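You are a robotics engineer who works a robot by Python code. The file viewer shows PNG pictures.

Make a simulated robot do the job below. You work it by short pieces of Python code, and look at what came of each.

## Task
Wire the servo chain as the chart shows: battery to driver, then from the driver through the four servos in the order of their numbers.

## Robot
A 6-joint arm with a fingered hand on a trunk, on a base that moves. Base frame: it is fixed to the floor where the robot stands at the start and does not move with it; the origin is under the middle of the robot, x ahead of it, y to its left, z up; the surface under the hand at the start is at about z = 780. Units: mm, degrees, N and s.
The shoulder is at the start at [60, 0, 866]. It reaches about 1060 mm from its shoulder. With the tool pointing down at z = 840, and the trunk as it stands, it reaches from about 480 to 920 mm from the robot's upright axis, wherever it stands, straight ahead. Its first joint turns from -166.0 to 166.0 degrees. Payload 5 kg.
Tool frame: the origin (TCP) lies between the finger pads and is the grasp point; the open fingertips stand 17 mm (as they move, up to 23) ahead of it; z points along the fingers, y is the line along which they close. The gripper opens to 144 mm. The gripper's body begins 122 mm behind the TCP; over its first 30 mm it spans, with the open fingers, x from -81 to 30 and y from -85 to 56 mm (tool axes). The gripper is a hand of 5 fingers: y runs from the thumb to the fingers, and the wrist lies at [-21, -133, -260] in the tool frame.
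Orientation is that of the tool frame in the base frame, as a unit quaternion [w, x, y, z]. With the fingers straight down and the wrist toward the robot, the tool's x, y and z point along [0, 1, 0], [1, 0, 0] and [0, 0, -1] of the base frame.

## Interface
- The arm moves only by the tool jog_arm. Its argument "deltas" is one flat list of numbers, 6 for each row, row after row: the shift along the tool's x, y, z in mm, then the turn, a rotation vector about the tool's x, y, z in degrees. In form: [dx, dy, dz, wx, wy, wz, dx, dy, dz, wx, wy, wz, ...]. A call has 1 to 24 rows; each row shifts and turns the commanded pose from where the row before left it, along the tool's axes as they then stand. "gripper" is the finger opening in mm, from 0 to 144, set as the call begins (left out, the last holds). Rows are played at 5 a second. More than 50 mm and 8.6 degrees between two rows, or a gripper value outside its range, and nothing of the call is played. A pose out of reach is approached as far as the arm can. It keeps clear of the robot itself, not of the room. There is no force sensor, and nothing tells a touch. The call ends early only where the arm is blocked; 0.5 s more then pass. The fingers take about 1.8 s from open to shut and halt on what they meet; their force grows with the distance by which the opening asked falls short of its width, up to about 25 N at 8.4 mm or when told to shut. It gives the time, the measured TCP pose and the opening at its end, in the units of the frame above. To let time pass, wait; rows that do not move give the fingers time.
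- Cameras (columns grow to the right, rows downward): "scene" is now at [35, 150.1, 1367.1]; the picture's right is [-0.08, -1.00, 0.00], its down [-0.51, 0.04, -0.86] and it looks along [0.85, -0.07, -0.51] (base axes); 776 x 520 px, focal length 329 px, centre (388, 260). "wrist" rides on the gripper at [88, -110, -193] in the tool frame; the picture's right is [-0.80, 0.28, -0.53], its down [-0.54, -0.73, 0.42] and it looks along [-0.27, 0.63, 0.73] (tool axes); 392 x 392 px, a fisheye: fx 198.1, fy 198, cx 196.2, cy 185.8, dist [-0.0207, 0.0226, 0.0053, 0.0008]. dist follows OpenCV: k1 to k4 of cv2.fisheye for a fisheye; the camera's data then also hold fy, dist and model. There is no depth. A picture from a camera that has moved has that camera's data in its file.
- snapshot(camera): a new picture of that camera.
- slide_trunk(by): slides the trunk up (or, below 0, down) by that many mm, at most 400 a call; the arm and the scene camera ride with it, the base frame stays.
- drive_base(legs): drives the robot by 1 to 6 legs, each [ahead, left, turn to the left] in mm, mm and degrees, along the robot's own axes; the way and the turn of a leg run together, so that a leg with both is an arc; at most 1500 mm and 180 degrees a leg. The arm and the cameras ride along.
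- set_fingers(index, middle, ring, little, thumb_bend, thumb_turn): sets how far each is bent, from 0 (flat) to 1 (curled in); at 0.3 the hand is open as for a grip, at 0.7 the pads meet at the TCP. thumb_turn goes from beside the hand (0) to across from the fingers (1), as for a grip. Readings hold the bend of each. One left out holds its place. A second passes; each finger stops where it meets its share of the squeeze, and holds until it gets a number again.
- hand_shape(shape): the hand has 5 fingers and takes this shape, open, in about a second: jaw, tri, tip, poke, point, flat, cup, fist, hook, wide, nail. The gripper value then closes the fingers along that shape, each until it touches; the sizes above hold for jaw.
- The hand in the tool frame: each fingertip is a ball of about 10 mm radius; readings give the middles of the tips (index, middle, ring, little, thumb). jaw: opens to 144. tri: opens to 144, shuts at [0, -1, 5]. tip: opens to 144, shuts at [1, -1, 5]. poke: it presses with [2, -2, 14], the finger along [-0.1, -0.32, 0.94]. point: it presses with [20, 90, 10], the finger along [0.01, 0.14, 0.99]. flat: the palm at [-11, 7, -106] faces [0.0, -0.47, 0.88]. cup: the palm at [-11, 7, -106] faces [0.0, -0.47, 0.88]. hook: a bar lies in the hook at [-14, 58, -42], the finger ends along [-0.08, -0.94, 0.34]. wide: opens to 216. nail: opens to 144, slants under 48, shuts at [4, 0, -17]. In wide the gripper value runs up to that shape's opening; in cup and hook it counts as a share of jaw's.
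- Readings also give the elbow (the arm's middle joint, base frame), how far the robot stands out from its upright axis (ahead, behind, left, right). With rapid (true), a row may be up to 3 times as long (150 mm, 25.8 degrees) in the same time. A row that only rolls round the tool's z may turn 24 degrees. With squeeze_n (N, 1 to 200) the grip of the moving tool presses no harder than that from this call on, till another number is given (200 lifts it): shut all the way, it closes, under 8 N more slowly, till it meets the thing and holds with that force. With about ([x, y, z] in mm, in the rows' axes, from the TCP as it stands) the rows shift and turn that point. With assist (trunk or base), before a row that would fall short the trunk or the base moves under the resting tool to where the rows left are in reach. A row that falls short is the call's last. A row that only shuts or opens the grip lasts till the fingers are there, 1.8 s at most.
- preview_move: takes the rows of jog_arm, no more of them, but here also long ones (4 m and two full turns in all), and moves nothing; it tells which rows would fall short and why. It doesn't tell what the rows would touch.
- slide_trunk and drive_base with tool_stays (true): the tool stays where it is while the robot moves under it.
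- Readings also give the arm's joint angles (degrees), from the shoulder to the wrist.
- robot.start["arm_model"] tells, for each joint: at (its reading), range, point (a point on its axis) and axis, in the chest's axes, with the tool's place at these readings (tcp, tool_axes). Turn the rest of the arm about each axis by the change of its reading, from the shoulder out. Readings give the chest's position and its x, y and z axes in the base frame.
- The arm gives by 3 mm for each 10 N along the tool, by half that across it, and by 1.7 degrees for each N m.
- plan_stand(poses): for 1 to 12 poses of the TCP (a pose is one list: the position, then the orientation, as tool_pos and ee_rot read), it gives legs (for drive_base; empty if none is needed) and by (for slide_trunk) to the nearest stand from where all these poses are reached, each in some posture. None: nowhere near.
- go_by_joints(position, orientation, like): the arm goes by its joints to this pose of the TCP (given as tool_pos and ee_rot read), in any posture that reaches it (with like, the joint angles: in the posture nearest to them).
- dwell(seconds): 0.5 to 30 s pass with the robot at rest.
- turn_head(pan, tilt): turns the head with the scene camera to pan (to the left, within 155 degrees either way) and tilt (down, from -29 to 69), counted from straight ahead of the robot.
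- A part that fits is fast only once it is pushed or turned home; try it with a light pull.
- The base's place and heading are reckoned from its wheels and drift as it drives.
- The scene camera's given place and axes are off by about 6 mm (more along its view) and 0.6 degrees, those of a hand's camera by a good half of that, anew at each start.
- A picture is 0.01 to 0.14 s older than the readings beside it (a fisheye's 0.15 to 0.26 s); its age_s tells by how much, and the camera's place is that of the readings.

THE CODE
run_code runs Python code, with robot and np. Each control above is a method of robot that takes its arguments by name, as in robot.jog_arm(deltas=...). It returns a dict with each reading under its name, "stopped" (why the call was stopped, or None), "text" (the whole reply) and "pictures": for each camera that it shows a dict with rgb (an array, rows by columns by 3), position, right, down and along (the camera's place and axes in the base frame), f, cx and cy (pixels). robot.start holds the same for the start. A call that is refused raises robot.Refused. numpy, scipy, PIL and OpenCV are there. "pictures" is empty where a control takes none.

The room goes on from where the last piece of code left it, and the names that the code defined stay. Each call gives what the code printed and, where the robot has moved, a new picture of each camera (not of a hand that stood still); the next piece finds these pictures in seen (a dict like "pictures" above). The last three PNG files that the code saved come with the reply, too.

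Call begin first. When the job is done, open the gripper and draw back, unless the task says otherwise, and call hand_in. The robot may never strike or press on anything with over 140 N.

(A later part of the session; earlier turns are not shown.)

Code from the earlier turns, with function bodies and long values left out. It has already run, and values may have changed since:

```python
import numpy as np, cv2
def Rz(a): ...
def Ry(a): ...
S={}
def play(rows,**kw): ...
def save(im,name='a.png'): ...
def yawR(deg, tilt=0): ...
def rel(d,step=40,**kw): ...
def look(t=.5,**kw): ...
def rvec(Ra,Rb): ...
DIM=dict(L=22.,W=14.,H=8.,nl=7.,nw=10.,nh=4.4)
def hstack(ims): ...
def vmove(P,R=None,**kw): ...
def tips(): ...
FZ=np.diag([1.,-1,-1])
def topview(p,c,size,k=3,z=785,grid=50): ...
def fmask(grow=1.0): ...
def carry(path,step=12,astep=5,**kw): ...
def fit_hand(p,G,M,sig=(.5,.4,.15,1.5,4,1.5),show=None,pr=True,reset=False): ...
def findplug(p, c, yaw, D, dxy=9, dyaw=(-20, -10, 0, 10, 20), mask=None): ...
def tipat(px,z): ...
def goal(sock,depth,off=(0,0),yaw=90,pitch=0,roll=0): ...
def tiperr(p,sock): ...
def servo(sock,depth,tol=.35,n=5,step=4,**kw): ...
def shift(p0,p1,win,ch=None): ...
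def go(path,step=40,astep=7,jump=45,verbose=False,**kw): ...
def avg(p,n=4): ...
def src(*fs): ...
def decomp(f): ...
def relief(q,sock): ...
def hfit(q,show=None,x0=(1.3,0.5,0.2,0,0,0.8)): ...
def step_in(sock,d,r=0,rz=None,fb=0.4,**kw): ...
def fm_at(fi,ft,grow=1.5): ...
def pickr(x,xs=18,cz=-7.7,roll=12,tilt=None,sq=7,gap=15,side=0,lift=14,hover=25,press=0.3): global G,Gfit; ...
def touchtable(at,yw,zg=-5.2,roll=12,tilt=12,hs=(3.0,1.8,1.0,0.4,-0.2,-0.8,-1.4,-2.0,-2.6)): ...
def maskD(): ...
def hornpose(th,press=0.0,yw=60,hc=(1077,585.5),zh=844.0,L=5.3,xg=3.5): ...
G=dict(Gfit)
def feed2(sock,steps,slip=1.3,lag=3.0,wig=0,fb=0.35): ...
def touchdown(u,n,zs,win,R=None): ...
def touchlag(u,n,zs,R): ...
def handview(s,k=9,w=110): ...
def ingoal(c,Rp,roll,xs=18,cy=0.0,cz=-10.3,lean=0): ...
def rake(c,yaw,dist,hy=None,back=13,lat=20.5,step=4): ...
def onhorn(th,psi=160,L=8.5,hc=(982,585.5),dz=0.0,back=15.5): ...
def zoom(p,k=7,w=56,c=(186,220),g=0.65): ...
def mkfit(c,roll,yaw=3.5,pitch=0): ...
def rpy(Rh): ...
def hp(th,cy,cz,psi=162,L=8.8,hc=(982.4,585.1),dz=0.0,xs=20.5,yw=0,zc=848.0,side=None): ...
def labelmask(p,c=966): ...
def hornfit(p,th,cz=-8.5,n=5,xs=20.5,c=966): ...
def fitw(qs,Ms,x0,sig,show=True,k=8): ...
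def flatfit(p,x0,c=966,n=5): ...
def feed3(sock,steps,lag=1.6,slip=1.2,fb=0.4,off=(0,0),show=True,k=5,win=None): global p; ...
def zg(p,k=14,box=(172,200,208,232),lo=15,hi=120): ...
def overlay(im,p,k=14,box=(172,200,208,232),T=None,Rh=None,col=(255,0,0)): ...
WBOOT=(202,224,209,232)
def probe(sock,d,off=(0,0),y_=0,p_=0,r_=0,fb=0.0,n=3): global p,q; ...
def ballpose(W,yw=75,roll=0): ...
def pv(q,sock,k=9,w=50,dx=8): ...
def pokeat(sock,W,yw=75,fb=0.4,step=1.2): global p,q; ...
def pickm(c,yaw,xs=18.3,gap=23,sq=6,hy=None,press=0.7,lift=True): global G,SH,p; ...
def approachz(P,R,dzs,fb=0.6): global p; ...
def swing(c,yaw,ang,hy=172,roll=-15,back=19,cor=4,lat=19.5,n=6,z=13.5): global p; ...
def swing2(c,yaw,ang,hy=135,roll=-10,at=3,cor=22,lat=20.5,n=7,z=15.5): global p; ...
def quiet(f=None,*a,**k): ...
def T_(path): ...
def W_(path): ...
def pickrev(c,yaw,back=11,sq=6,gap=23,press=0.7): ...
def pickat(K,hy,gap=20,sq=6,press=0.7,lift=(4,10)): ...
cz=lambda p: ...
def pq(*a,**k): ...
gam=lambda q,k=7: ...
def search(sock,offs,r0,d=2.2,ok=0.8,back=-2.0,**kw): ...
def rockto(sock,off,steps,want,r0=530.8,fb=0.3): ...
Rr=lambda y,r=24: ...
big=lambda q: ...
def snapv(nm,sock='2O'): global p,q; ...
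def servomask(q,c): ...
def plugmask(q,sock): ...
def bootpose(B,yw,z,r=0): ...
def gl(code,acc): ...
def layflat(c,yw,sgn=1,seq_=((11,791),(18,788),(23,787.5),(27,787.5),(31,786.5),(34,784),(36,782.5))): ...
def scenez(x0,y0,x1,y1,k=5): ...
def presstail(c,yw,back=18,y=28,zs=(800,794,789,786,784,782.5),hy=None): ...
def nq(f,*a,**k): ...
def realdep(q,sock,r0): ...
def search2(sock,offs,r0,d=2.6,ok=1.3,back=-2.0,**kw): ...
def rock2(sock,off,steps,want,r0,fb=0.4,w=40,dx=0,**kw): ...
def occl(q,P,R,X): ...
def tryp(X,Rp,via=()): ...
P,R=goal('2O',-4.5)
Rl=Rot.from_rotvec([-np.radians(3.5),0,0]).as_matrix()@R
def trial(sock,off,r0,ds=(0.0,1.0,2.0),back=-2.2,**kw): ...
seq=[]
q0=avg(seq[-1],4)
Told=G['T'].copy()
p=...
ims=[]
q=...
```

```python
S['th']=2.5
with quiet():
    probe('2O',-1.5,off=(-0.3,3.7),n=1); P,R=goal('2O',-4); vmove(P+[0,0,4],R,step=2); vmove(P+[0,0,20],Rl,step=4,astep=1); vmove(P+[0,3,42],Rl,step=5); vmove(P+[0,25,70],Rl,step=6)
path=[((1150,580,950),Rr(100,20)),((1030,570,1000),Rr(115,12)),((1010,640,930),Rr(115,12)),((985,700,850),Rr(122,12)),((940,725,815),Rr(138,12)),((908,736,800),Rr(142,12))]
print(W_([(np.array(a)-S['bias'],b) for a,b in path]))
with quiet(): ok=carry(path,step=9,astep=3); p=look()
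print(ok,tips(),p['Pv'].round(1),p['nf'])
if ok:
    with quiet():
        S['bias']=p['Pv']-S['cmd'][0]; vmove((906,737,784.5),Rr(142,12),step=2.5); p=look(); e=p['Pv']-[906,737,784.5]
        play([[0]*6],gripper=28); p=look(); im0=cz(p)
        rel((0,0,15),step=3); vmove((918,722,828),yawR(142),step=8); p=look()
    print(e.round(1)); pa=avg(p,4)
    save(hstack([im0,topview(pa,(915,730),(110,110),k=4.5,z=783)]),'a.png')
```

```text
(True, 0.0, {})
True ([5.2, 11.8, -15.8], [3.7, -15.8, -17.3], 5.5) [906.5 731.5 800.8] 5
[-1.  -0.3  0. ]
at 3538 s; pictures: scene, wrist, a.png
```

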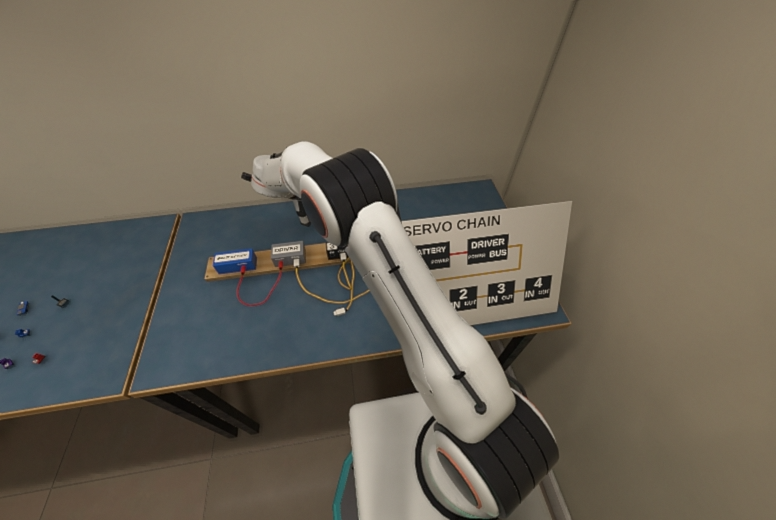

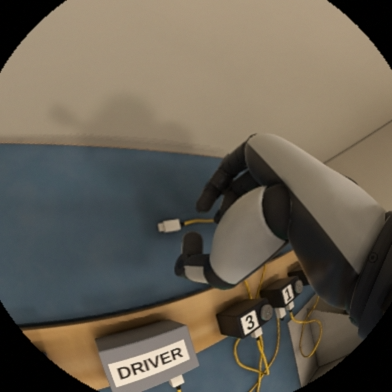

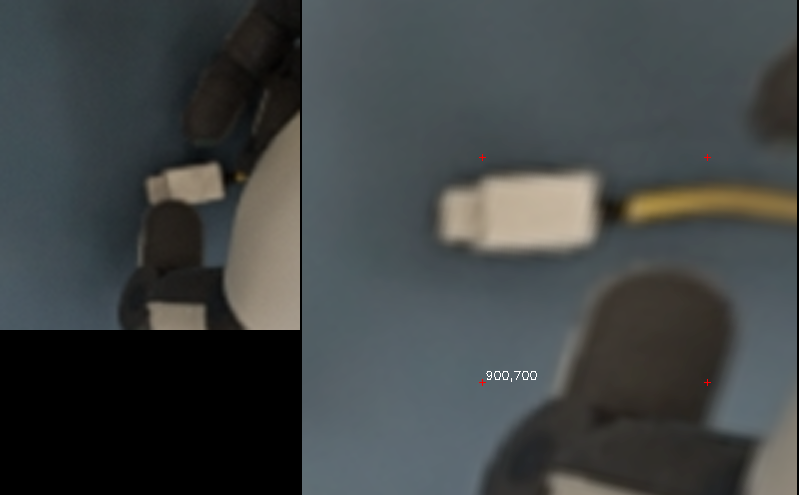

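```python
with quiet():
    ok=go([(np.array([925,730,825.])-S['bias'],yawR(181))],step=10,astep=5); p=look()
pb=avg(p,4); print(ok,pa['nf'],pb['nf'])
x,s_=fitw([pa,pb],[fmask(2)]*2,(900,737,783.5,182,0,0),(6,6,3,15,15,20))
if ok and abs(x[4])<7 and abs(x[5])<8:
    SH=[]; c_,y_=findplug(pb,np.array([x[0],x[1],783.1]),x[3],DIM)
    Pk=c_-17.5*np.array([np.cos(np.radians(y_)),np.sin(np.radians(y_)),0])
    okc=W_([(np.r_[Pk[:2],775.]-S['bias'],yawR(y_-1.5))]); print(okc)
    if okc[0]:
        S['th']=5; ok=nq(pickm,c_,y_,xs=17.5); print(ok,S['r']['finger_gap'])
else: save(hstack(s_),'f.png')
```

```text
True 5 7
[898.48 736.92 783.91 179.5   10.73   0.47] cost 250.4 1155
at 3541 s; pictures: scene, wrist, f.png
```

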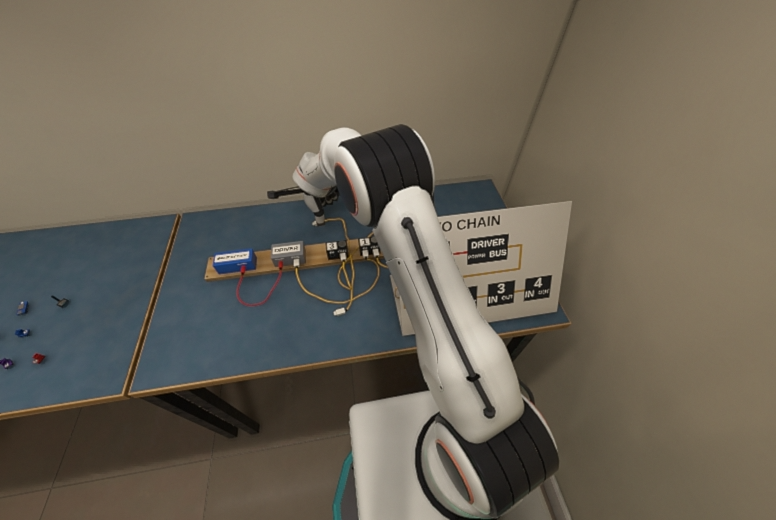

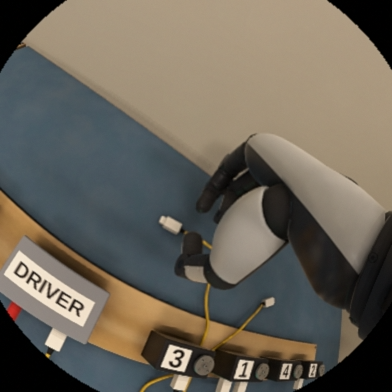

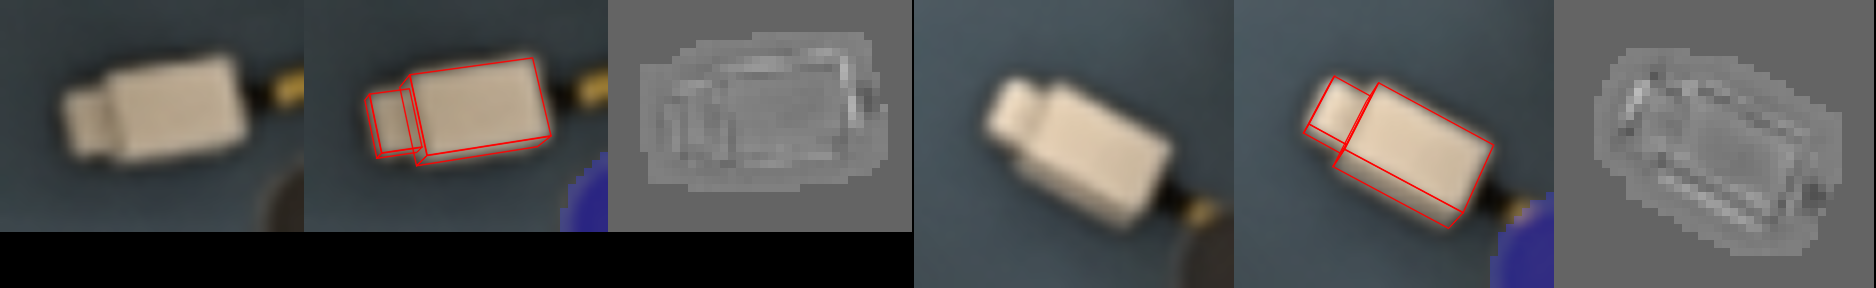

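```python
p=presstail(x[:2],x[3],back=17,zs=(795,788,785,783.5,782.3))
pa=avg(p,4)
with quiet():
    ok=go([(np.array([915,725,828.])-S['bias'],yawR(145))],step=10,astep=5); p=look()
pb=avg(p,4); print(ok,pa['nf'],pb['nf'])
x,s_=fitw([pa,pb],[fmask(2)]*2,(x[0],x[1],783.5,x[3],0,0),(6,6,3,15,15,20)); save(hstack(s_),'f.png')
```

```text
795 [ 0.6 -0.2 -0.6]
788 [ 0.6 -0.4 -0.8]
785 [0.8 0.8 0.4]
783.5 [0.5 0.9 1.8]
True 7 5
[899.12 736.11 784.26 181.21   8.38   0.42] cost 213.1 1163
at 3556 s; pictures: scene, wrist, a.png, f.png
```

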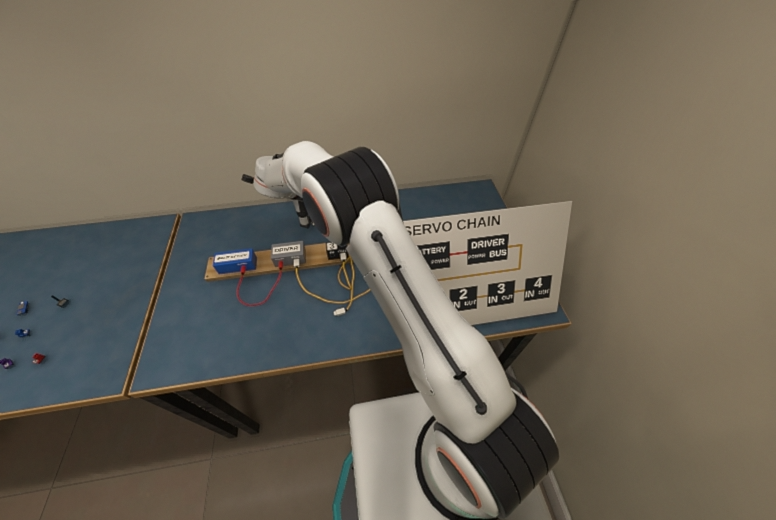

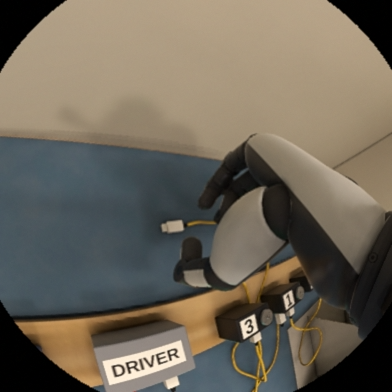

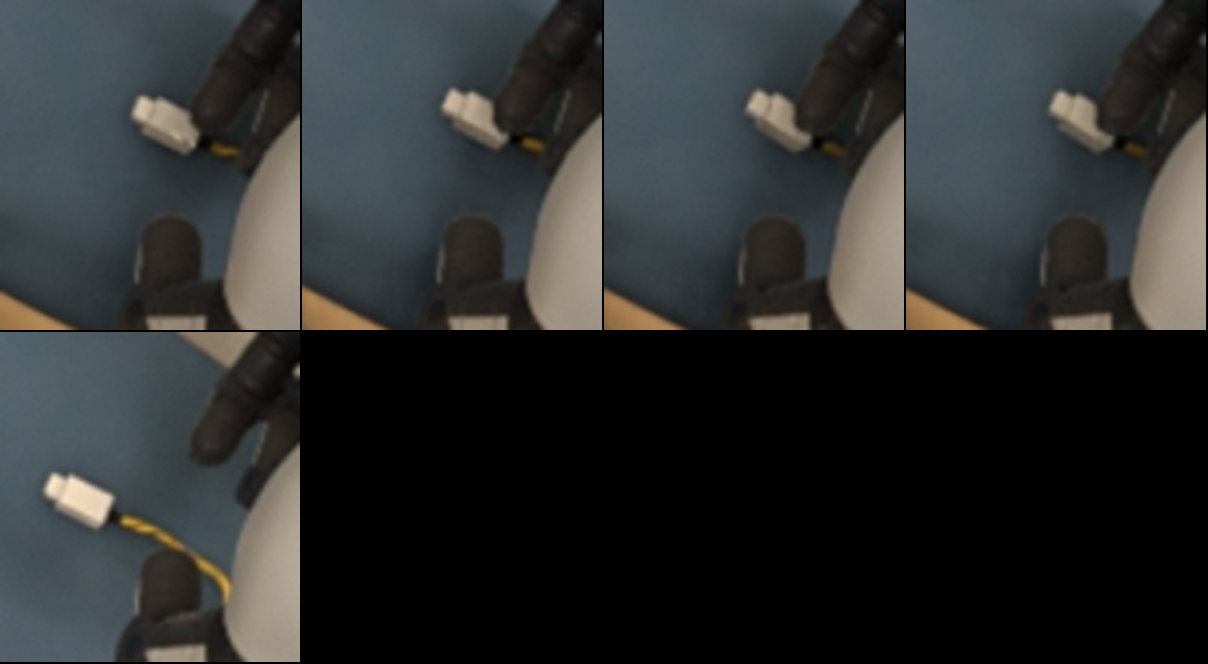

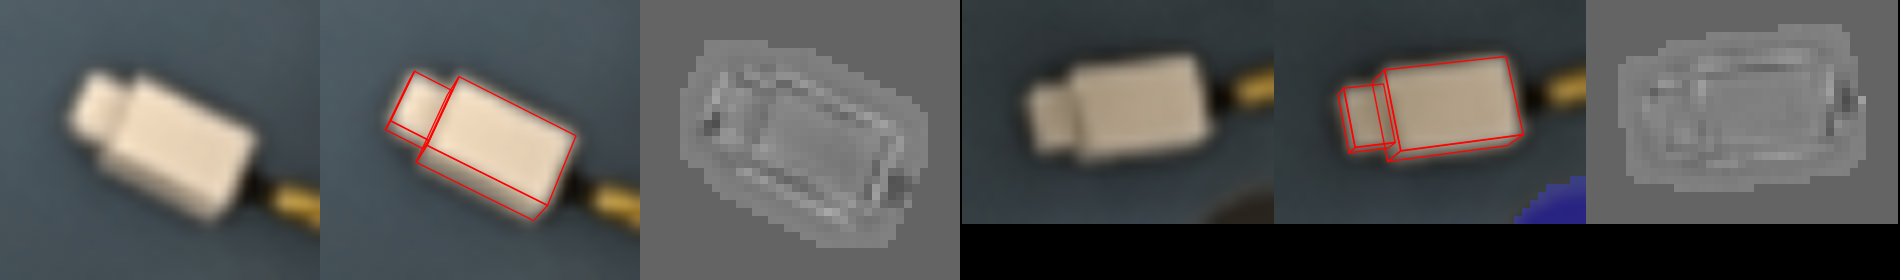

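```python
SH=[]; c_=np.array([899.3,736.3,783.1]); y_=182
Pk=c_-17.5*np.array([np.cos(np.radians(y_)),np.sin(np.radians(y_)),0])
okc=W_([(np.r_[Pk[:2],810.]-S['bias'],yawR(y_-1.5)),(np.r_[Pk[:2],775.]-S['bias'],yawR(y_-1.5))]); print(okc)
if okc[0]:
    S['th']=5; ok=nq(pickm,c_,y_,xs=17.5); print(ok,S['r']['finger_gap'])
```

```text
(True, 0.0, {})
pre [916.86 737.08 784.46] [0.07 0.3  0.8 ] ([3.7, 21.9, -16.0], [3.3, -23.6, -18.0], 23.3)
nf 5
fit [899.93 736.53 783.1  185.79] rms 7.5
1.5 [0.91 0.04 1.77] lag 1.20 3
0.3 [ 0.71  0.01 -0.96] lag 0.40 2
-0.7 [ 0.64  0.09 -0.5 ] lag 1.40 2
fit [900.36 735.76 783.1  186.79] rms 7.3
before shut [17.8  -1.9  -8.28]
shut [917.89 738.96 774.18] [0.46 0.17 0.71] ([3.7, 13.5, -16.5], [2.6, -16.9, -18.3], 9.7)
fit [900.08 736.81 783.1  187.02] rms 7.2
grip [17.96 -0.52 -8.89] [-0.5  2.   0.1]
  hand [ 0.29 -0.27  0.15 -0.7   6.06 -1.63] tip [24.72  0.12 -6.94] px [181.33 215.09] [186.72 217.95] rms 5.8 con 139
up [917.89 739.16 790.57] [0.48 0.31 0.92] ([3.7, 13.5, -16.5], [2.6, -16.9, -18.3], 10.2)
  hand [ 0.56 -0.07  0.24 -0.14  5.51 -2.13] tip [25.05  0.03 -7.21] px [181.18 214.93] [186.54 217.86] rms 6.0 con 132
True 10.2
at 3569 s; pictures: scene, wrist, f.png
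```

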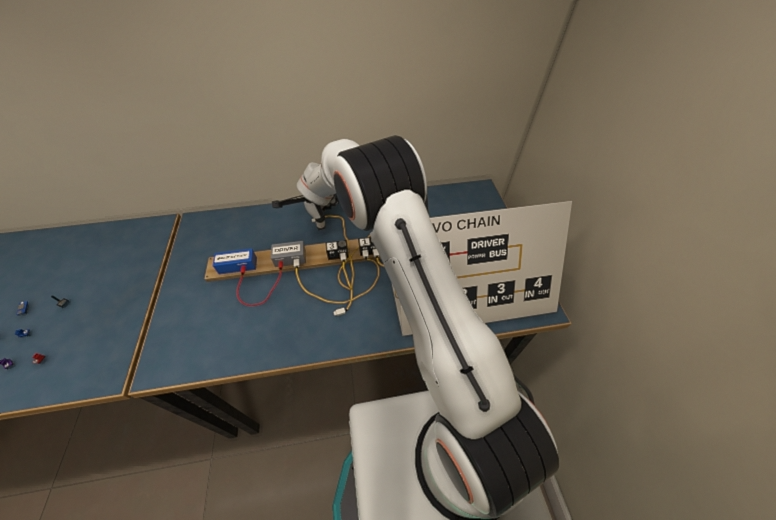

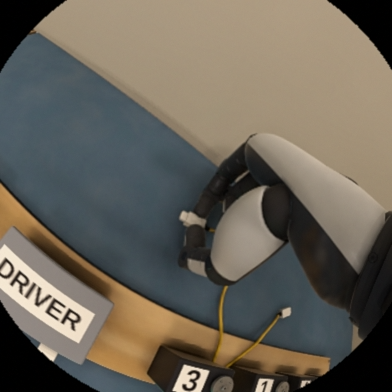

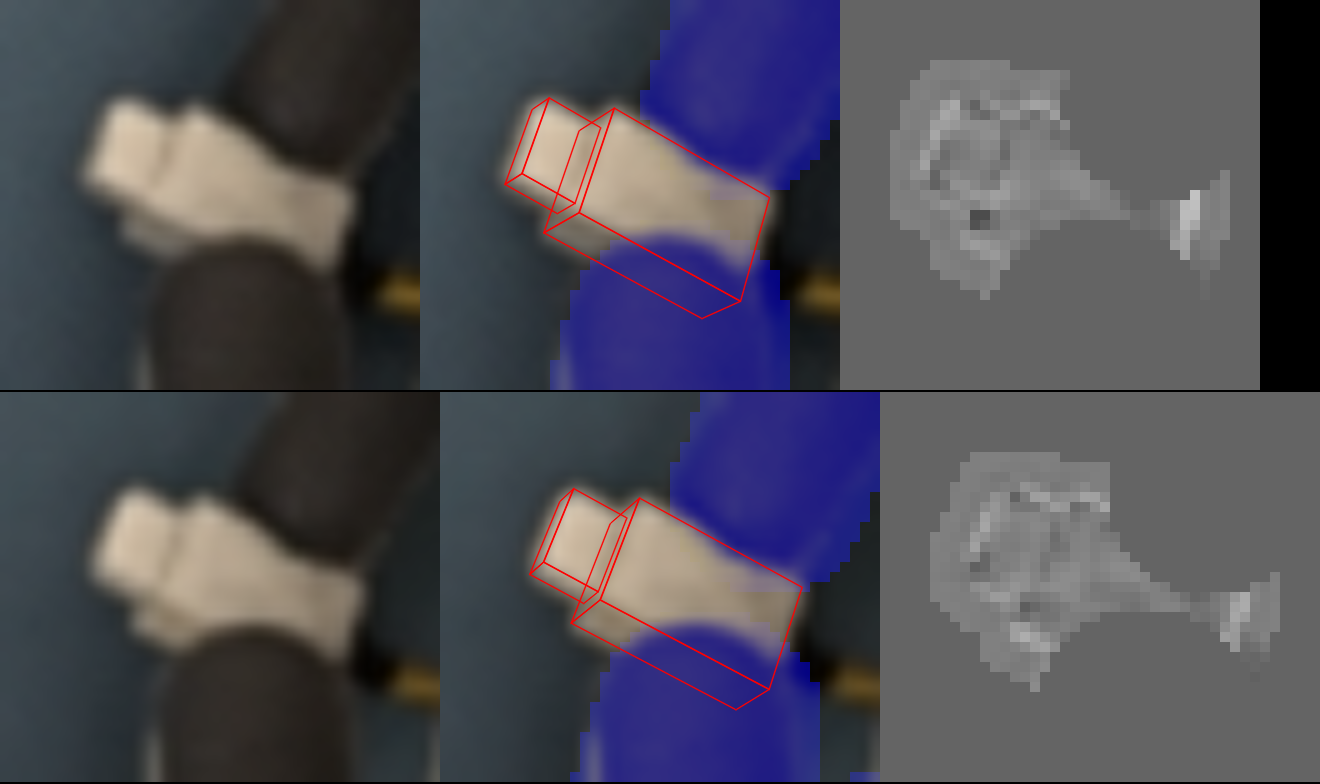

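```python
G['px']=np.array([181.2,215.0]); G['T']=tipat(G['px'],-8.0); G['R']=FZ@Rz(0.5)@Ry(2); print(G['T'].round(2))
P,R=goal('4I',-4,off=(0,-1.1))
p1=[((945,705,860),yawR(170)),((990,620,1000),yawR(155)),((990,500,1150),yawR(150)),((950,420,1270),yawR(150)),((790,350,1255),yawR(160))]
p2=[((790,350,1195),yawR(160)),((880,380,1100),yawR(140)),((965,450,985),yawR(120)),((1000,535,925),yawR(105)),((1100,565,895),yawR(93)),(P+[18,16,68],R),(P+[0,1,45],R)]
print(W_([(np.array(a)-S['bias'],b) for a,b in p1+p2]))
with quiet():
    ok=carry(p1,step=10,astep=3); p=look(2)
    ok=ok and carry(p2[:-1],step=9,astep=3); p=look()
print(ok,tips(),(p['Pv']-P).round(1))
```

```text
[25.26 -0.49 -8.  ]
(True, 0.0, {'chart': (7, 'knuckles')})
True ([4.5, 14.1, -16.9], [2.8, -17.0, -18.2], 8.8) [20.5 17.9 68.5]
at 3609 s; pictures: scene, wrist
```

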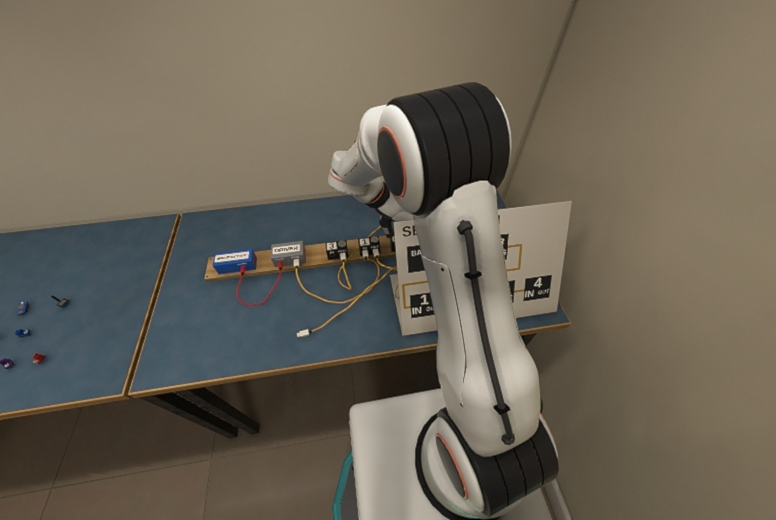

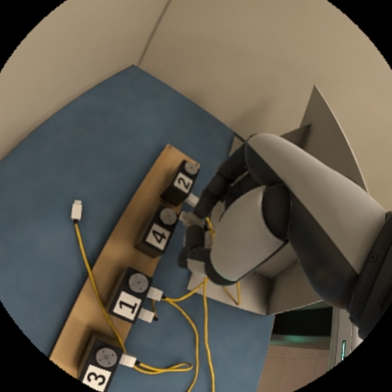

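```python
def descend(P,R,dzs,Rs=None):
    global p
    for i,dz in enumerate(dzs):
        R_=R if Rs is None else Rs[i]
        with quiet(): vmove(P+[0,0,dz],R_,step=4,astep=1.5); p=look()
        e=p['Pv']-P-[0,0,dz]; print(dz,e.round(2),rvec(p['Rv'],R_).round(2),p['nf'],S['r']['finger_gap'])
        if np.abs(e).max()>3: return False
        S['bias']=S['bias']+0.7*np.clip(e,-2,2)
    return True
S['bias']=p['Pv']-S['cmd'][0]; seq=[]
ok=descend(P,R,(45,28,14,6))
if ok:
    off=(0.0,-1.1)
    with quiet(): p=servo('4I',-3.0,tol=.35,off=off)
    print(tiperr(p,'4I').round(2)); ref=avg(p,4); S['off']=off; S['kw']={}
    q=trial('4I',off,None,ds=(0.0,1.0,2.0,2.8),back=-2)
    save(hstack([pv(ref,'4I',dx=0,w=40),pv(q,'4I',dx=0,w=40)]),'a.png')
```

```text
45 [-0.85  0.3  -0.55] [ 0.17 -0.02  0.99] 4 8.9
28 [ 0.   -0.57  0.27] [ 0.24 -0.01  1.  ] 4 8.9
14 [-0.17 -0.74 -0.07] [0.28 0.   1.02] 2 8.0
6 [ 0.34  0.29 -0.2 ] [ 0.31 -0.01  1.  ] 2 8.0
[ 0.07 -2.25 -1.31]
(0.0, -1.1) {} r0 530.44 [0.5 0.1 -0.6 r-0.40 b[0.5 0.2]] [-0.0 0.6 -0.4 r-0.05 b[0.6 0.2]] [0.6 1.3 -1.0 r-0.18 b[1.  0.3]] [0.5 1.8 -0.5 r-0.22 b[1.4 0.2]] 7.9
at 3625 s; pictures: scene, wrist, a.png
```

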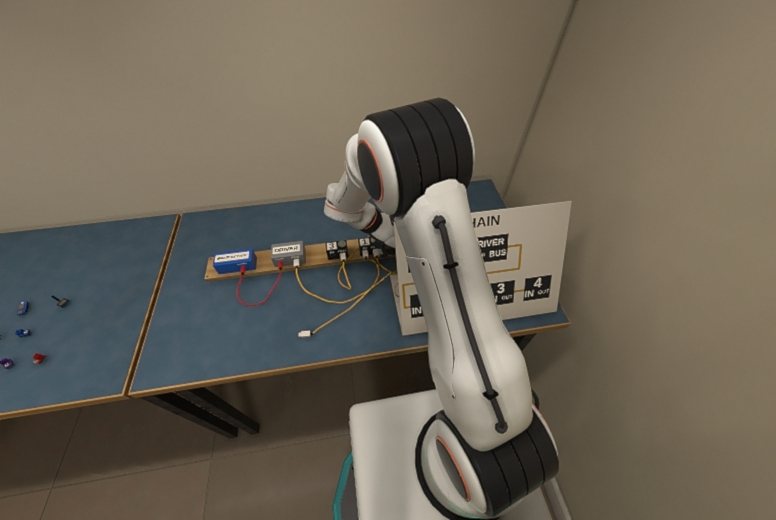

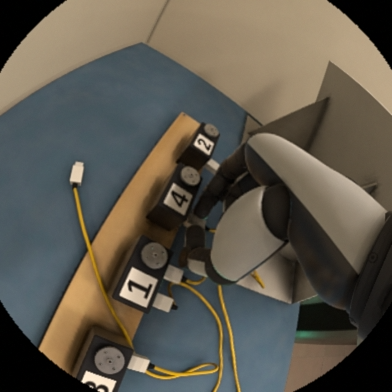

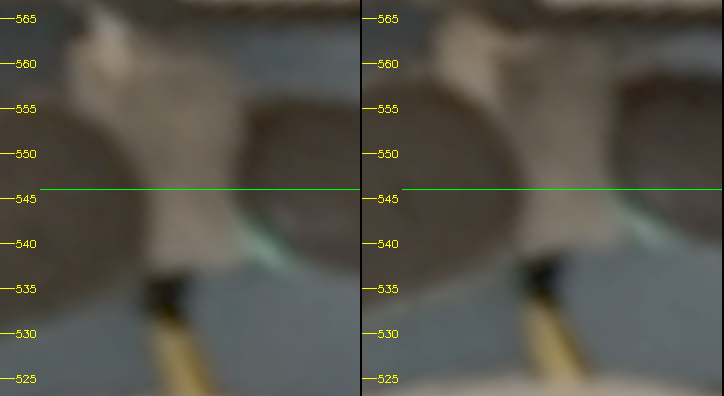

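```python
def hunt(sock,offs,ds=(0.0,1.0,2.0),ok=0.8,back=-2,**kw):
    for off in offs:
        with quiet():
            probe(sock,back,off=S.get('off',(0,0)),n=1,**S.get('kw',{})); S['off']=off; S['kw']=kw
            for i in range(3):
                e0=probe(sock,back+0.5,off=off,fb=0.7,n=1,**kw)
                if i and abs(e0[0]-off[0])<.4 and abs(e0[2]-off[1])<.4: break
        q0=avg(seq[-1],4); rr=realdep(q0,sock,e0[1]); out=[]
        for d in ds:
            with quiet(): e=probe(sock,d,off=off,n=1,fb=0.3,**kw)
            q=avg(seq[-1],4); dep=realdep(q,sock,rr); out.append('[%.1f %.1f %.1f r%.2f]'%(*e,dep))
        print(off,kw,'r0 %.2f'%rr,' '.join(out),'b',shift(q0,q,WBOOT).round(1),S['r']['finger_gap'])
        if dep>ok: return off,rr
    return None,rr
off,rr=hunt('4I',[(0.0,-1.9),(-0.6,-1.3),(0,0.2),(0.6,-2.6)],ds=(0.0,1.0,2.0),ok=0.6)
q=avg(seq[-1],4); save(hstack([pv(ref,'4I',dx=0,w=40),pv(q,'4I',dx=0,w=40)]),'a.png')
```

```text
(0.0, -1.9) {} r0 531.38 [-0.8 -0.1 -1.5 r-0.71] [-0.5 0.5 -1.8 r-0.46] [0.3 1.1 -1.6 r-0.85] b [ 1.2 -0.1] 9.0
(-0.6, -1.3) {} r0 530.05 [-0.0 -0.0 -1.4 r-0.07] [-0.4 0.4 -1.0 r-0.43] [0.3 1.4 -0.6 r0.39] b [ 1.3 -0. ] 8.6
(0, 0.2) {} r0 529.42 [-0.2 0.4 -0.2 r0.32] [0.3 1.0 0.2 r-0.02] [0.1 1.3 0.4 r0.42] b [0.6 0. ] 8.9
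(0.6, -2.6) {} r0 530.58 [0.4 -0.1 -2.8 r0.05] [1.1 0.6 -2.8 r-0.34] [0.9 1.4 -2.3 r0.87] b [1.  0.2] 8.8
at 3655 s; pictures: scene, wrist, a.png
```

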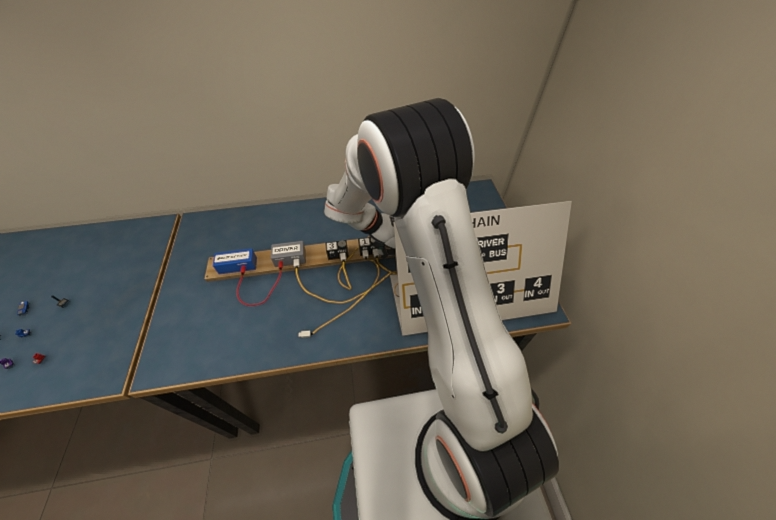

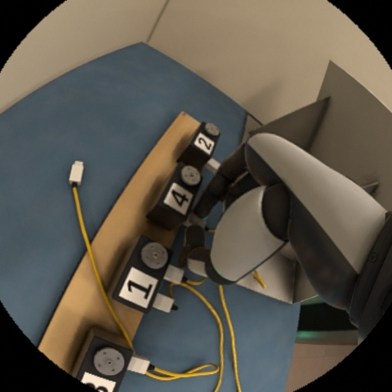

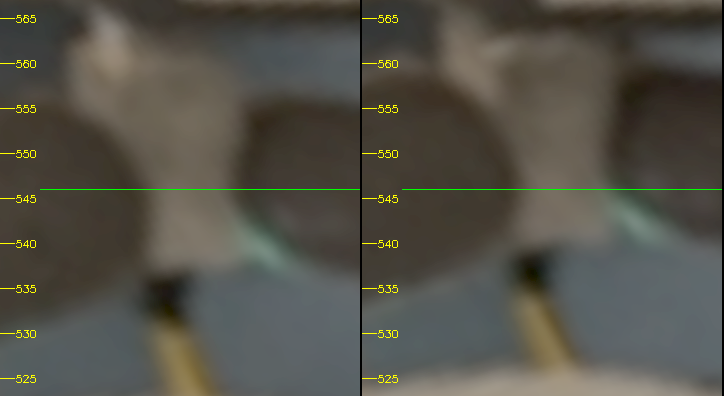

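```python
def hunt(sock,offs,ds=(0.0,1.0,2.0,2.8),ok=1.2,back=-2,**kw):
    for off in offs:
        with quiet():
            probe(sock,back,off=S.get('off',(0,0)),n=1,**S.get('kw',{})); S['off']=off; S['kw']=kw
            for i in range(3):
                e0=probe(sock,back+0.5,off=off,fb=0.7,n=1,**kw)
                if i and abs(e0[0]-off[0])<.4 and abs(e0[2]-off[1])<.4: break
        q0=avg(seq[-1],5); out=[]
        for d in ds:
            with quiet(): e=probe(sock,d,off=off,n=1,fb=0.3,**kw)
            q=avg(seq[-1],5); b_=shift(q0,q,WBOOT); dep=e[1]-1.15*(b_@[0.88,0.47]); out.append('[%.1f %.1f %.1f r%.2f]'%(*e,dep))
            if e[1]-dep>1.3: break
        print(off,kw,' '.join(out),'b',b_.round(1),S['r']['finger_gap'])
        if dep>ok: return off,q0
    return None,q0
off,q00=hunt('4I',[(0.0,0.4),(-0.3,1.2),(-0.7,-0.2)])
q=avg(seq[-1],4); save(hstack([pv(ref,'4I',dx=0,w=40),pv(q,'4I',dx=0,w=40)]),'a.png')
```

```text
(0.0, 0.4) {} [-0.1 0.4 0.9 r-0.47] [0.3 0.8 1.1 r-0.14] [0.3 1.8 1.2 r0.55] [0.4 2.2 0.6 r0.71] b [1.4 0. ] 8.8
(-0.3, 1.2) {} [-0.3 -0.2 1.6 r-0.28] [-0.1 0.7 1.7 r0.05] [-0.5 1.4 1.3 r0.45] [-0.3 1.9 1.1 r0.63] b [ 1.4 -0.2] 8.0
(-0.7, -0.2) {} [-0.9 -0.4 -0.4 r-0.47] [-0.2 0.4 -0.4 r-0.28] [-0.3 1.1 0.2 r0.11] [-0.3 1.8 0.5 r0.28] b [ 1.7 -0.3] 9.2
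at 3680 s; pictures: scene, wrist, a.png
```

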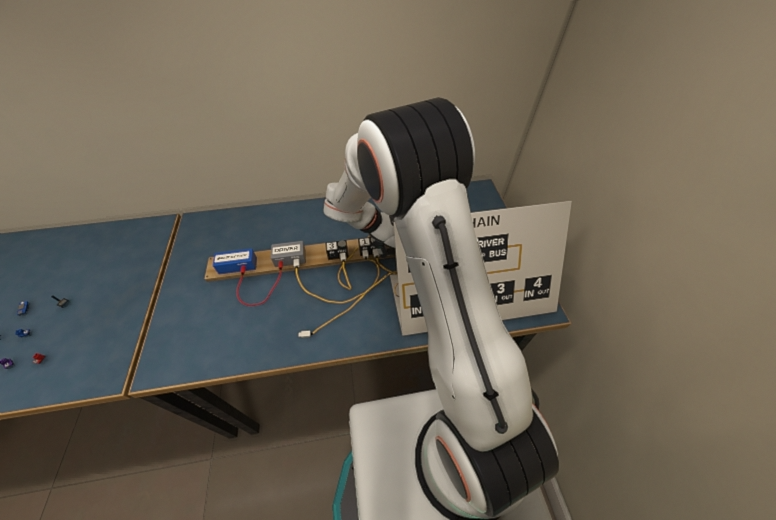

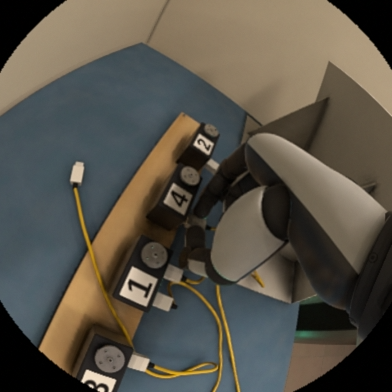

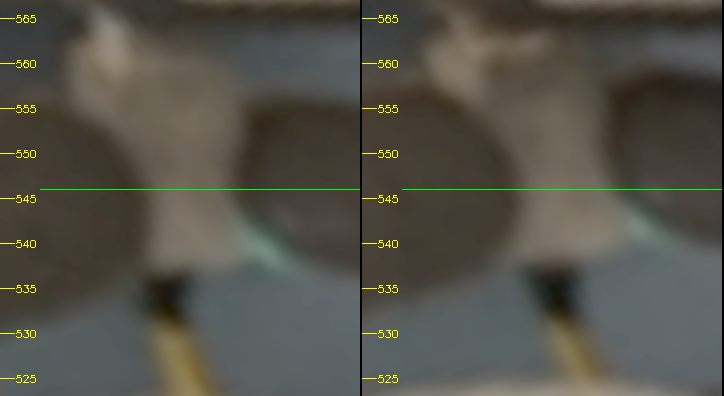

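```python
with quiet():
    probe('4I',-1,off=(0,0),n=1); probe('4I',-4,off=(0,0),n=1)
    P,R=goal('4I',-4); vmove(P+[0,0,20],R,step=4); vmove(P+[0,2,50],R,step=5); p=look(); qa=avg(p,6)
    ok=carry([((1100,590,890),yawR(100)),((1060,680,880),yawR(150))],step=8,astep=3); p=look()
q=avg(p,6); sh=[]
Gf=mkfit((18,-0.5,-8.5),0,yaw=1)
c_,R_=fit_hand(q,Gf,Gf['M'],sig=(2,2,0.7,8,12,6),show=sh,pr=False); print(ok,tips(),c_.round(2),rpy(R_).round(1),Gf['px'].round(2),Gf['tip'].round(1))
save(sh[0],'f.png'); save(hstack([big(qa),big(q)]),'a.png')
```

```text
True ([5.6, 14.0, -16.1], [4.5, -16.7, -18.5], 9.6) [18.89 -1.6  -8.82] [0.5 0.6 3.4] [180.57 215.46] [25.9 -1.7 -8.4]
at 3693 s; pictures: scene, wrist, f.png, a.png
```

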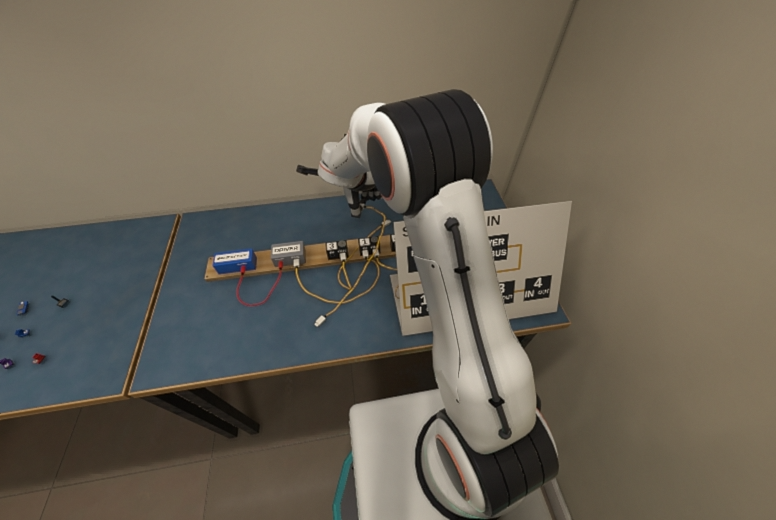

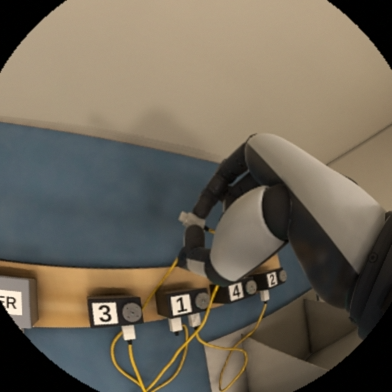

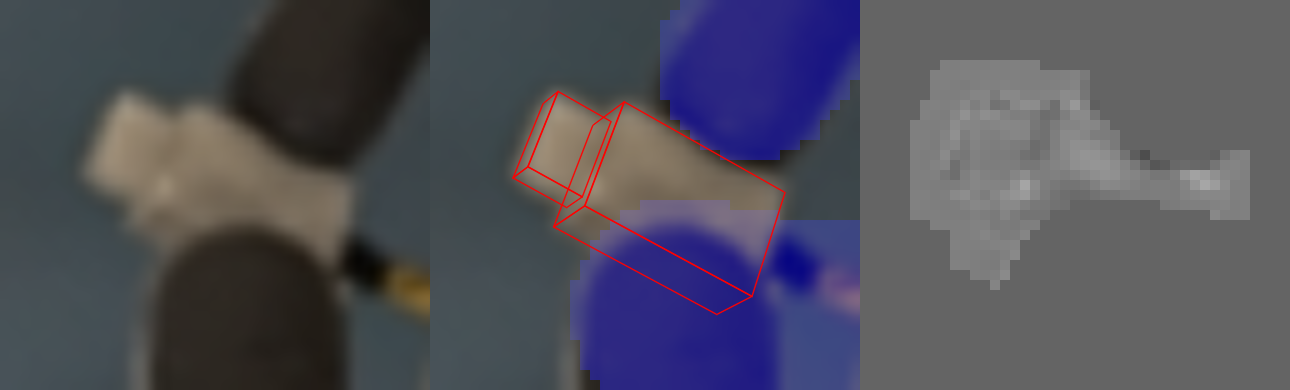

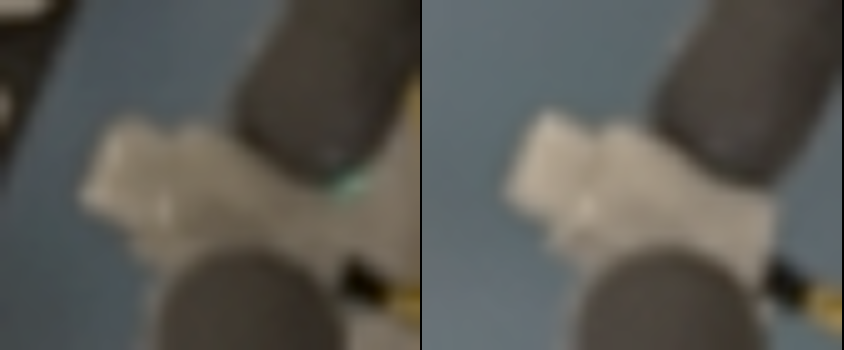

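```python
for f in [goal,tiperr,servo,probe,pq,descend,hunt,trial,rockto,rock2,relief,realdep]:
    try:
        print('-----',f.__name__); src(f)
    except Exception as e: print(f,e)
print(G); print({k:v for k,v in S.items() if k not in ('r','pic')}.keys())
```

```text
----- goal
def goal (sock, depth, off=(0, 0), yaw=90, pitch=0, roll=0) :
    Rp=((Rz(yaw)@Ry(pitch))@Rx(roll)); R=(Rp@G['R'].T); tip=((SOCK[sock]+np.array([off[0],0,off[1]]))+(Rp[(None:None,0)]*depth)); return ((tip-(R@G['T'])),R)
----- tiperr
def tiperr (p, sock) :
    return ((p['Pv']+(p['Rv']@G['T']))-SOCK[sock])
----- servo
def servo (sock, depth, tol=0.35, n=5, step=4, **kw) :
    _=goal(*(sock,depth),**kw); P=_0; R=_1; off=kw.get('off',(0, 0)); want=((P+(R@G['T']))-SOCK[sock]); vmove(P,R,step=step,astep=3); L158:<range(n)>; i=next(range(n)) else L498; p=look(); e=(tiperr(p,sock)-want); if_false (max(abs(e[0]),abs(e[2]))<tol) ->L328; if_true (abs(e[1])<1) ->L344; L328:; if_false (i==(n-1)) ->L348; L344:; goto L502; L348:; if_false (np.abs(e).max()>1.2) ->L448; goto L450; L448:<0.9>; L450:<0.6>; S['bias']=(e+(0.9*0.6)); vmove(P,R,step=step); goto L158; L498:<S['bias']>; S['bias']; L502:; seq.append(p); print('depth',depth,'tip',tiperr(p,sock).round(2),'rot',rvec(p['Rv'],R).round(2),'tries',i,'nf',p['nf'],tips()); return p
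----- probe
def probe (sock, d, off=(0, 0), y_=0, p_=0, r_=0, fb=0.0, n=3) :
    _=goal(sock,d,off=off,yaw=(90+y_),pitch=p_,roll=r_); P=_0; R=_1; vmove(P,(R@Rz(RZC)),step=1.2,astep=1.5); p=look(); seq.append(p); e=tiperr(p,sock); want=((P+(R@G['T']))-SOCK[sock]); S['bias']=(S['bias']+((fb*np.clip((e-want),-0.8,0.8))*np.array((1, 0, 1)))); q=avg(p,n); print((d,off,y_,p_,r_),'tip',e.round(2),'rot',rvec(p['Rv'],R).round(1),'th',shift(ref,q,WTHb).round(2),'ix',shift(ref,q,WIXb).round(2),'boot',shift(ref,q,WBOOT).round(2),'gap',S['r']['finger_gap']); return e
----- pq
def pq (*a, **k) :
    f_=io.StringIO(); BEFORE_WITH; contextlib.redirect_stdout(f_); e=probe(*a,**k); None(None,None); L124:; '\n'.join(<RETURN_GENERATOR; L10:<.0>; l=next(.0) else L74; if_false l.startswith('!!') ->L62; goto L10; L62:; YIELD_VALUE; l; goto L10; L74:; return None; RERAISE>(f_.getvalue().strip().split('\n')())); return e; PUSH_EXC_INFO; WITH_EXCEPT_START; if_true print ->L298; RERAISE; L298:; POP_EXCEPT; goto L124; POP_EXCEPT; RERAISE
----- descend
def descend (P, R, dzs, Rs=None) :
    L24:<enumerate(dzs)>; _=next(enumerate(dzs)) else L510; i=_0; dz=_1; if_not_none Rs ->L44; goto L50; L44:<R>; L50:<Rs[i]>; R_=Rs[i]; BEFORE_WITH; quiet(); vmove((P+[0,0,dz]),R_,step=4,astep=1.5); p=look(); None(None,None); L146:<R>; e=((p['Pv']-P)-[0,0,dz]); print(dz,e.round(2),rvec(p['Rv'],R_).round(2),p['nf'],S['r']['finger_gap']); if_false (np.abs(e).max()>3) ->L420; R; return False; L420:; S['bias']=(S['bias']+(0.7*np.clip(e,-2,2))); goto L24; L510:; return True; PUSH_EXC_INFO; WITH_EXCEPT_START; if_true ? ->L534; RERAISE; L534:; POP_EXCEPT; goto L146; POP_EXCEPT; RERAISE
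----- hunt
def hunt (sock, offs, ds=(0.0, 1.0, 2.0, 2.8), ok=1.2, back=-2, **kw) :
    L6:<offs>; off=next(offs) else L840; BEFORE_WITH; quiet(); probe(*(sock,back),**{('off', 'n'):S.get('off',(0, 0)),1}+*S.get('kw',{})); S['off']=off; S['kw']=kw; L204:<range(3)>; i=next(range(3)) else L374; e0=probe(*(sock,(back+0.5)),**{('off', 'fb', 'n'):off,0.7,1}+*kw); if_true i ->L266; goto L204; L266:; if_true (abs((e0[0]-off[0]))<0.4) ->L318; goto L204; L318:; if_true (abs((e0[2]-off[1]))<0.4) ->L370; goto L204; L370:; goto L378; L374:; L378:; None(None,None); L394:; q0=avg(seq[-1],5); out=[]; L440:<ds>; d=next(ds) else L698; BEFORE_WITH; quiet(); e=probe(*(sock,d),**{('off', 'n', 'fb'):off,1,0.3}+*kw); None(None,None); L516:; q=avg(seq[-1],5); b_=shift(q0,q,WBOOT); dep=(e[1]-(1.15*(b_@[0.88,0.47]))); out.append(('[%.1f %.1f %.1f r%.2f]'%e+*dep)); if_true ((e[1]-dep)>1.3) ->L694; goto L440; L694:; goto L702; L698:; L702:; print(off,kw,' '.join(out),'b',b_.round(1),S['r']['finger_gap']); if_true (dep>ok) ->L830; goto L6; L830:; SWAP; (off,q0); return ?; L840:; return (None,q0); PUSH_EXC_INFO; WITH_EXCEPT_START; if_true ? ->L870; RERAISE; L870:; POP_EXCEPT; goto L394; POP_EXCEPT; RERAISE; PUSH_EXC_INFO; WITH_EXCEPT_START; if_true ? ->L904; RERAISE; L904:; POP_EXCEPT; goto L516; POP_EXCEPT; RERAISE
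----- trial
def trial (sock, off, r0, ds=(0.0, 1.0, 2.0), back=-2.2, **kw) :
    BEFORE_WITH; quiet(); probe(*(sock,back),**{('off', 'n'):S.get('off',(0, 0)),1}+*S.get('kw',{})); S['off']=off; S['kw']=kw; probe(*(sock,back),**{('off', 'fb', 'n'):off,0.7,1}+*kw); e0=probe(*(sock,(back+0.7)),**{('off', 'fb', 'n'):off,0.5,1}+*kw); None(None,None); L256:; q0=avg(seq[-1],4); rr=realdep(q0,sock,e0[1]); out=[]; L332:<ds>; d=next(ds) else L580; BEFORE_WITH; quiet(); e=probe(*(sock,d),**{('off', 'n', 'fb'):off,1,0.25}+*kw); None(None,None); L408:; q=avg(seq[-1],4); out.append(('[%.1f %.1f %.1f r%.2f b%s]'%e+*realdep(q,sock,rr)+*shift(q0,q,WBOOT).round(1))); goto L332; L580:; print(off,kw,('r0 %.2f'%rr),' '.join(out),S['r']['finger_gap']); return q; PUSH_EXC_INFO; WITH_EXCEPT_START; if_true ? ->L690; RERAISE; L690:; POP_EXCEPT; goto L256; POP_EXCEPT; RERAISE; PUSH_EXC_INFO; WITH_EXCEPT_START; if_true ? ->L724; RERAISE; L724:; POP_EXCEPT; goto L408; POP_EXCEPT; RERAISE
----- rockto
def rockto (sock, off, steps, want, r0=530.8, fb=0.3) :
    L6:<steps>; _=next(steps) else L180; d=_0; r_=_1; e=pq(sock,d,off=off,r_=r_,fb=fb); q=avg(seq[-1],4); dep=(relief(q,sock)-r0); print('  real',dep.round(2)); if_true (dep>want) ->L172; goto L6; L172:; return (dep,q); L180:; return (dep,q)
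----- rock2
def rock2 (sock, off, steps, want, r0, fb=0.4, w=40, dx=0, **kw) :
    ims=[]; L10:<steps>; _=next(steps) else L234; d=_0; r_=_1; e=pq(*(sock,d),**{('off', 'r_', 'fb'):off,r_,fb}+*kw); q=avg(seq[-1],4); dep=realdep(q,sock,r0); print(('  real %.2f'%dep)); ims.append(pv(q,sock,dx=dx,w=w,k=7)); if_true (dep>want) ->L230; if_true ((e[1]-dep)>2.6) ->L230; goto L10; L230:; goto L238; L234:; L238:; L312:<range(0,len(ims),4)>; i=next(range(0,len(ims),4)) else L354; goto L312; L354:<hstack(ims[i:(i+4)])>; hstack(ims[i:(i+4)]); i=stack; ?(save(i),'a.png'); return (dep,q); SWAP; SWAP; i=?; RERAISE
----- relief
def relief (q, sock) :
    s=SOCK[sock]; k=8; im=rect(q,(s[0],535,s[2]),(12, 30),k,(1, 0, 0),(0, -1, 0)).astype(float); y=(((im[(Ellipsis, 0)]+im[(Ellipsis, 1)])/2)-im[(Ellipsis, 2)]); y=gaussian_filter(y,2); pr_=y.max(1); ns=(550-((np.arange(len(pr_))+0.5)/k)); hi=np.percentile(pr_[(ns<532)],80); m=(hi*0.55); j=np.argmax(np.where((ns<533),pr_,-99)); if_false (j>0) ->L506; if_false (pr_[j]>m) ->L506; L466:; j=(j-=1); if_false (j>0) ->L506; if_false (pr_[j]>m) ->L506; goto L466; L506:; return ns[j]
----- realdep
def realdep (q, sock, r0) :
    e=tiperr(q,sock); return ((relief(q,sock)+(0.42*e[2]))-r0)
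{'c': array([17.95538563, -0.52233099, -8.89176426]), 'R': array([[ 0.99935277, -0.00872654,  0.03489817],
       [-0.00872122, -0.99996192, -0.00030455],
       [ 0.0348995 ,  0.        , -0.99939083]]), 'D': {'L': 22.0, 'W': 14.0, 'H': 8.0, 'nl': 7.0, 'nw': 10.2, 'nh': 4.0}, 'K': array([  4.97275287,  -0.03043069, -12.91783937]), 'x': array([ 0.56068711, -0.07038584,  0.24022252, -0.14325996,  5.51433705,
       -2.13106302]), 'M': array([[False, False, False, ..., False, False, False],
       [False, False, False, ..., False, False, False],
       [False, False, False, ..., False, False, False],
       ...,
       [False, False, False, ..., False, False, False],
       [False, False, False, ..., False, False, False],
       [False, False, False, ..., False, False, False]], shape=(392, 392)), 'tip': array([25.04583529,  0.03204352, -7.20896583]), 'px': array([181.2, 215. ]), 'pxs': array([186.54080481, 217.86342821]), 'T': array([25.26236361, -0.4937517 , -8.        ])}
dict_keys(['cmd', 'bias', 'th', 'off', 'kw'])
at 3693 s; pictures: none, as the robot has not moved
```

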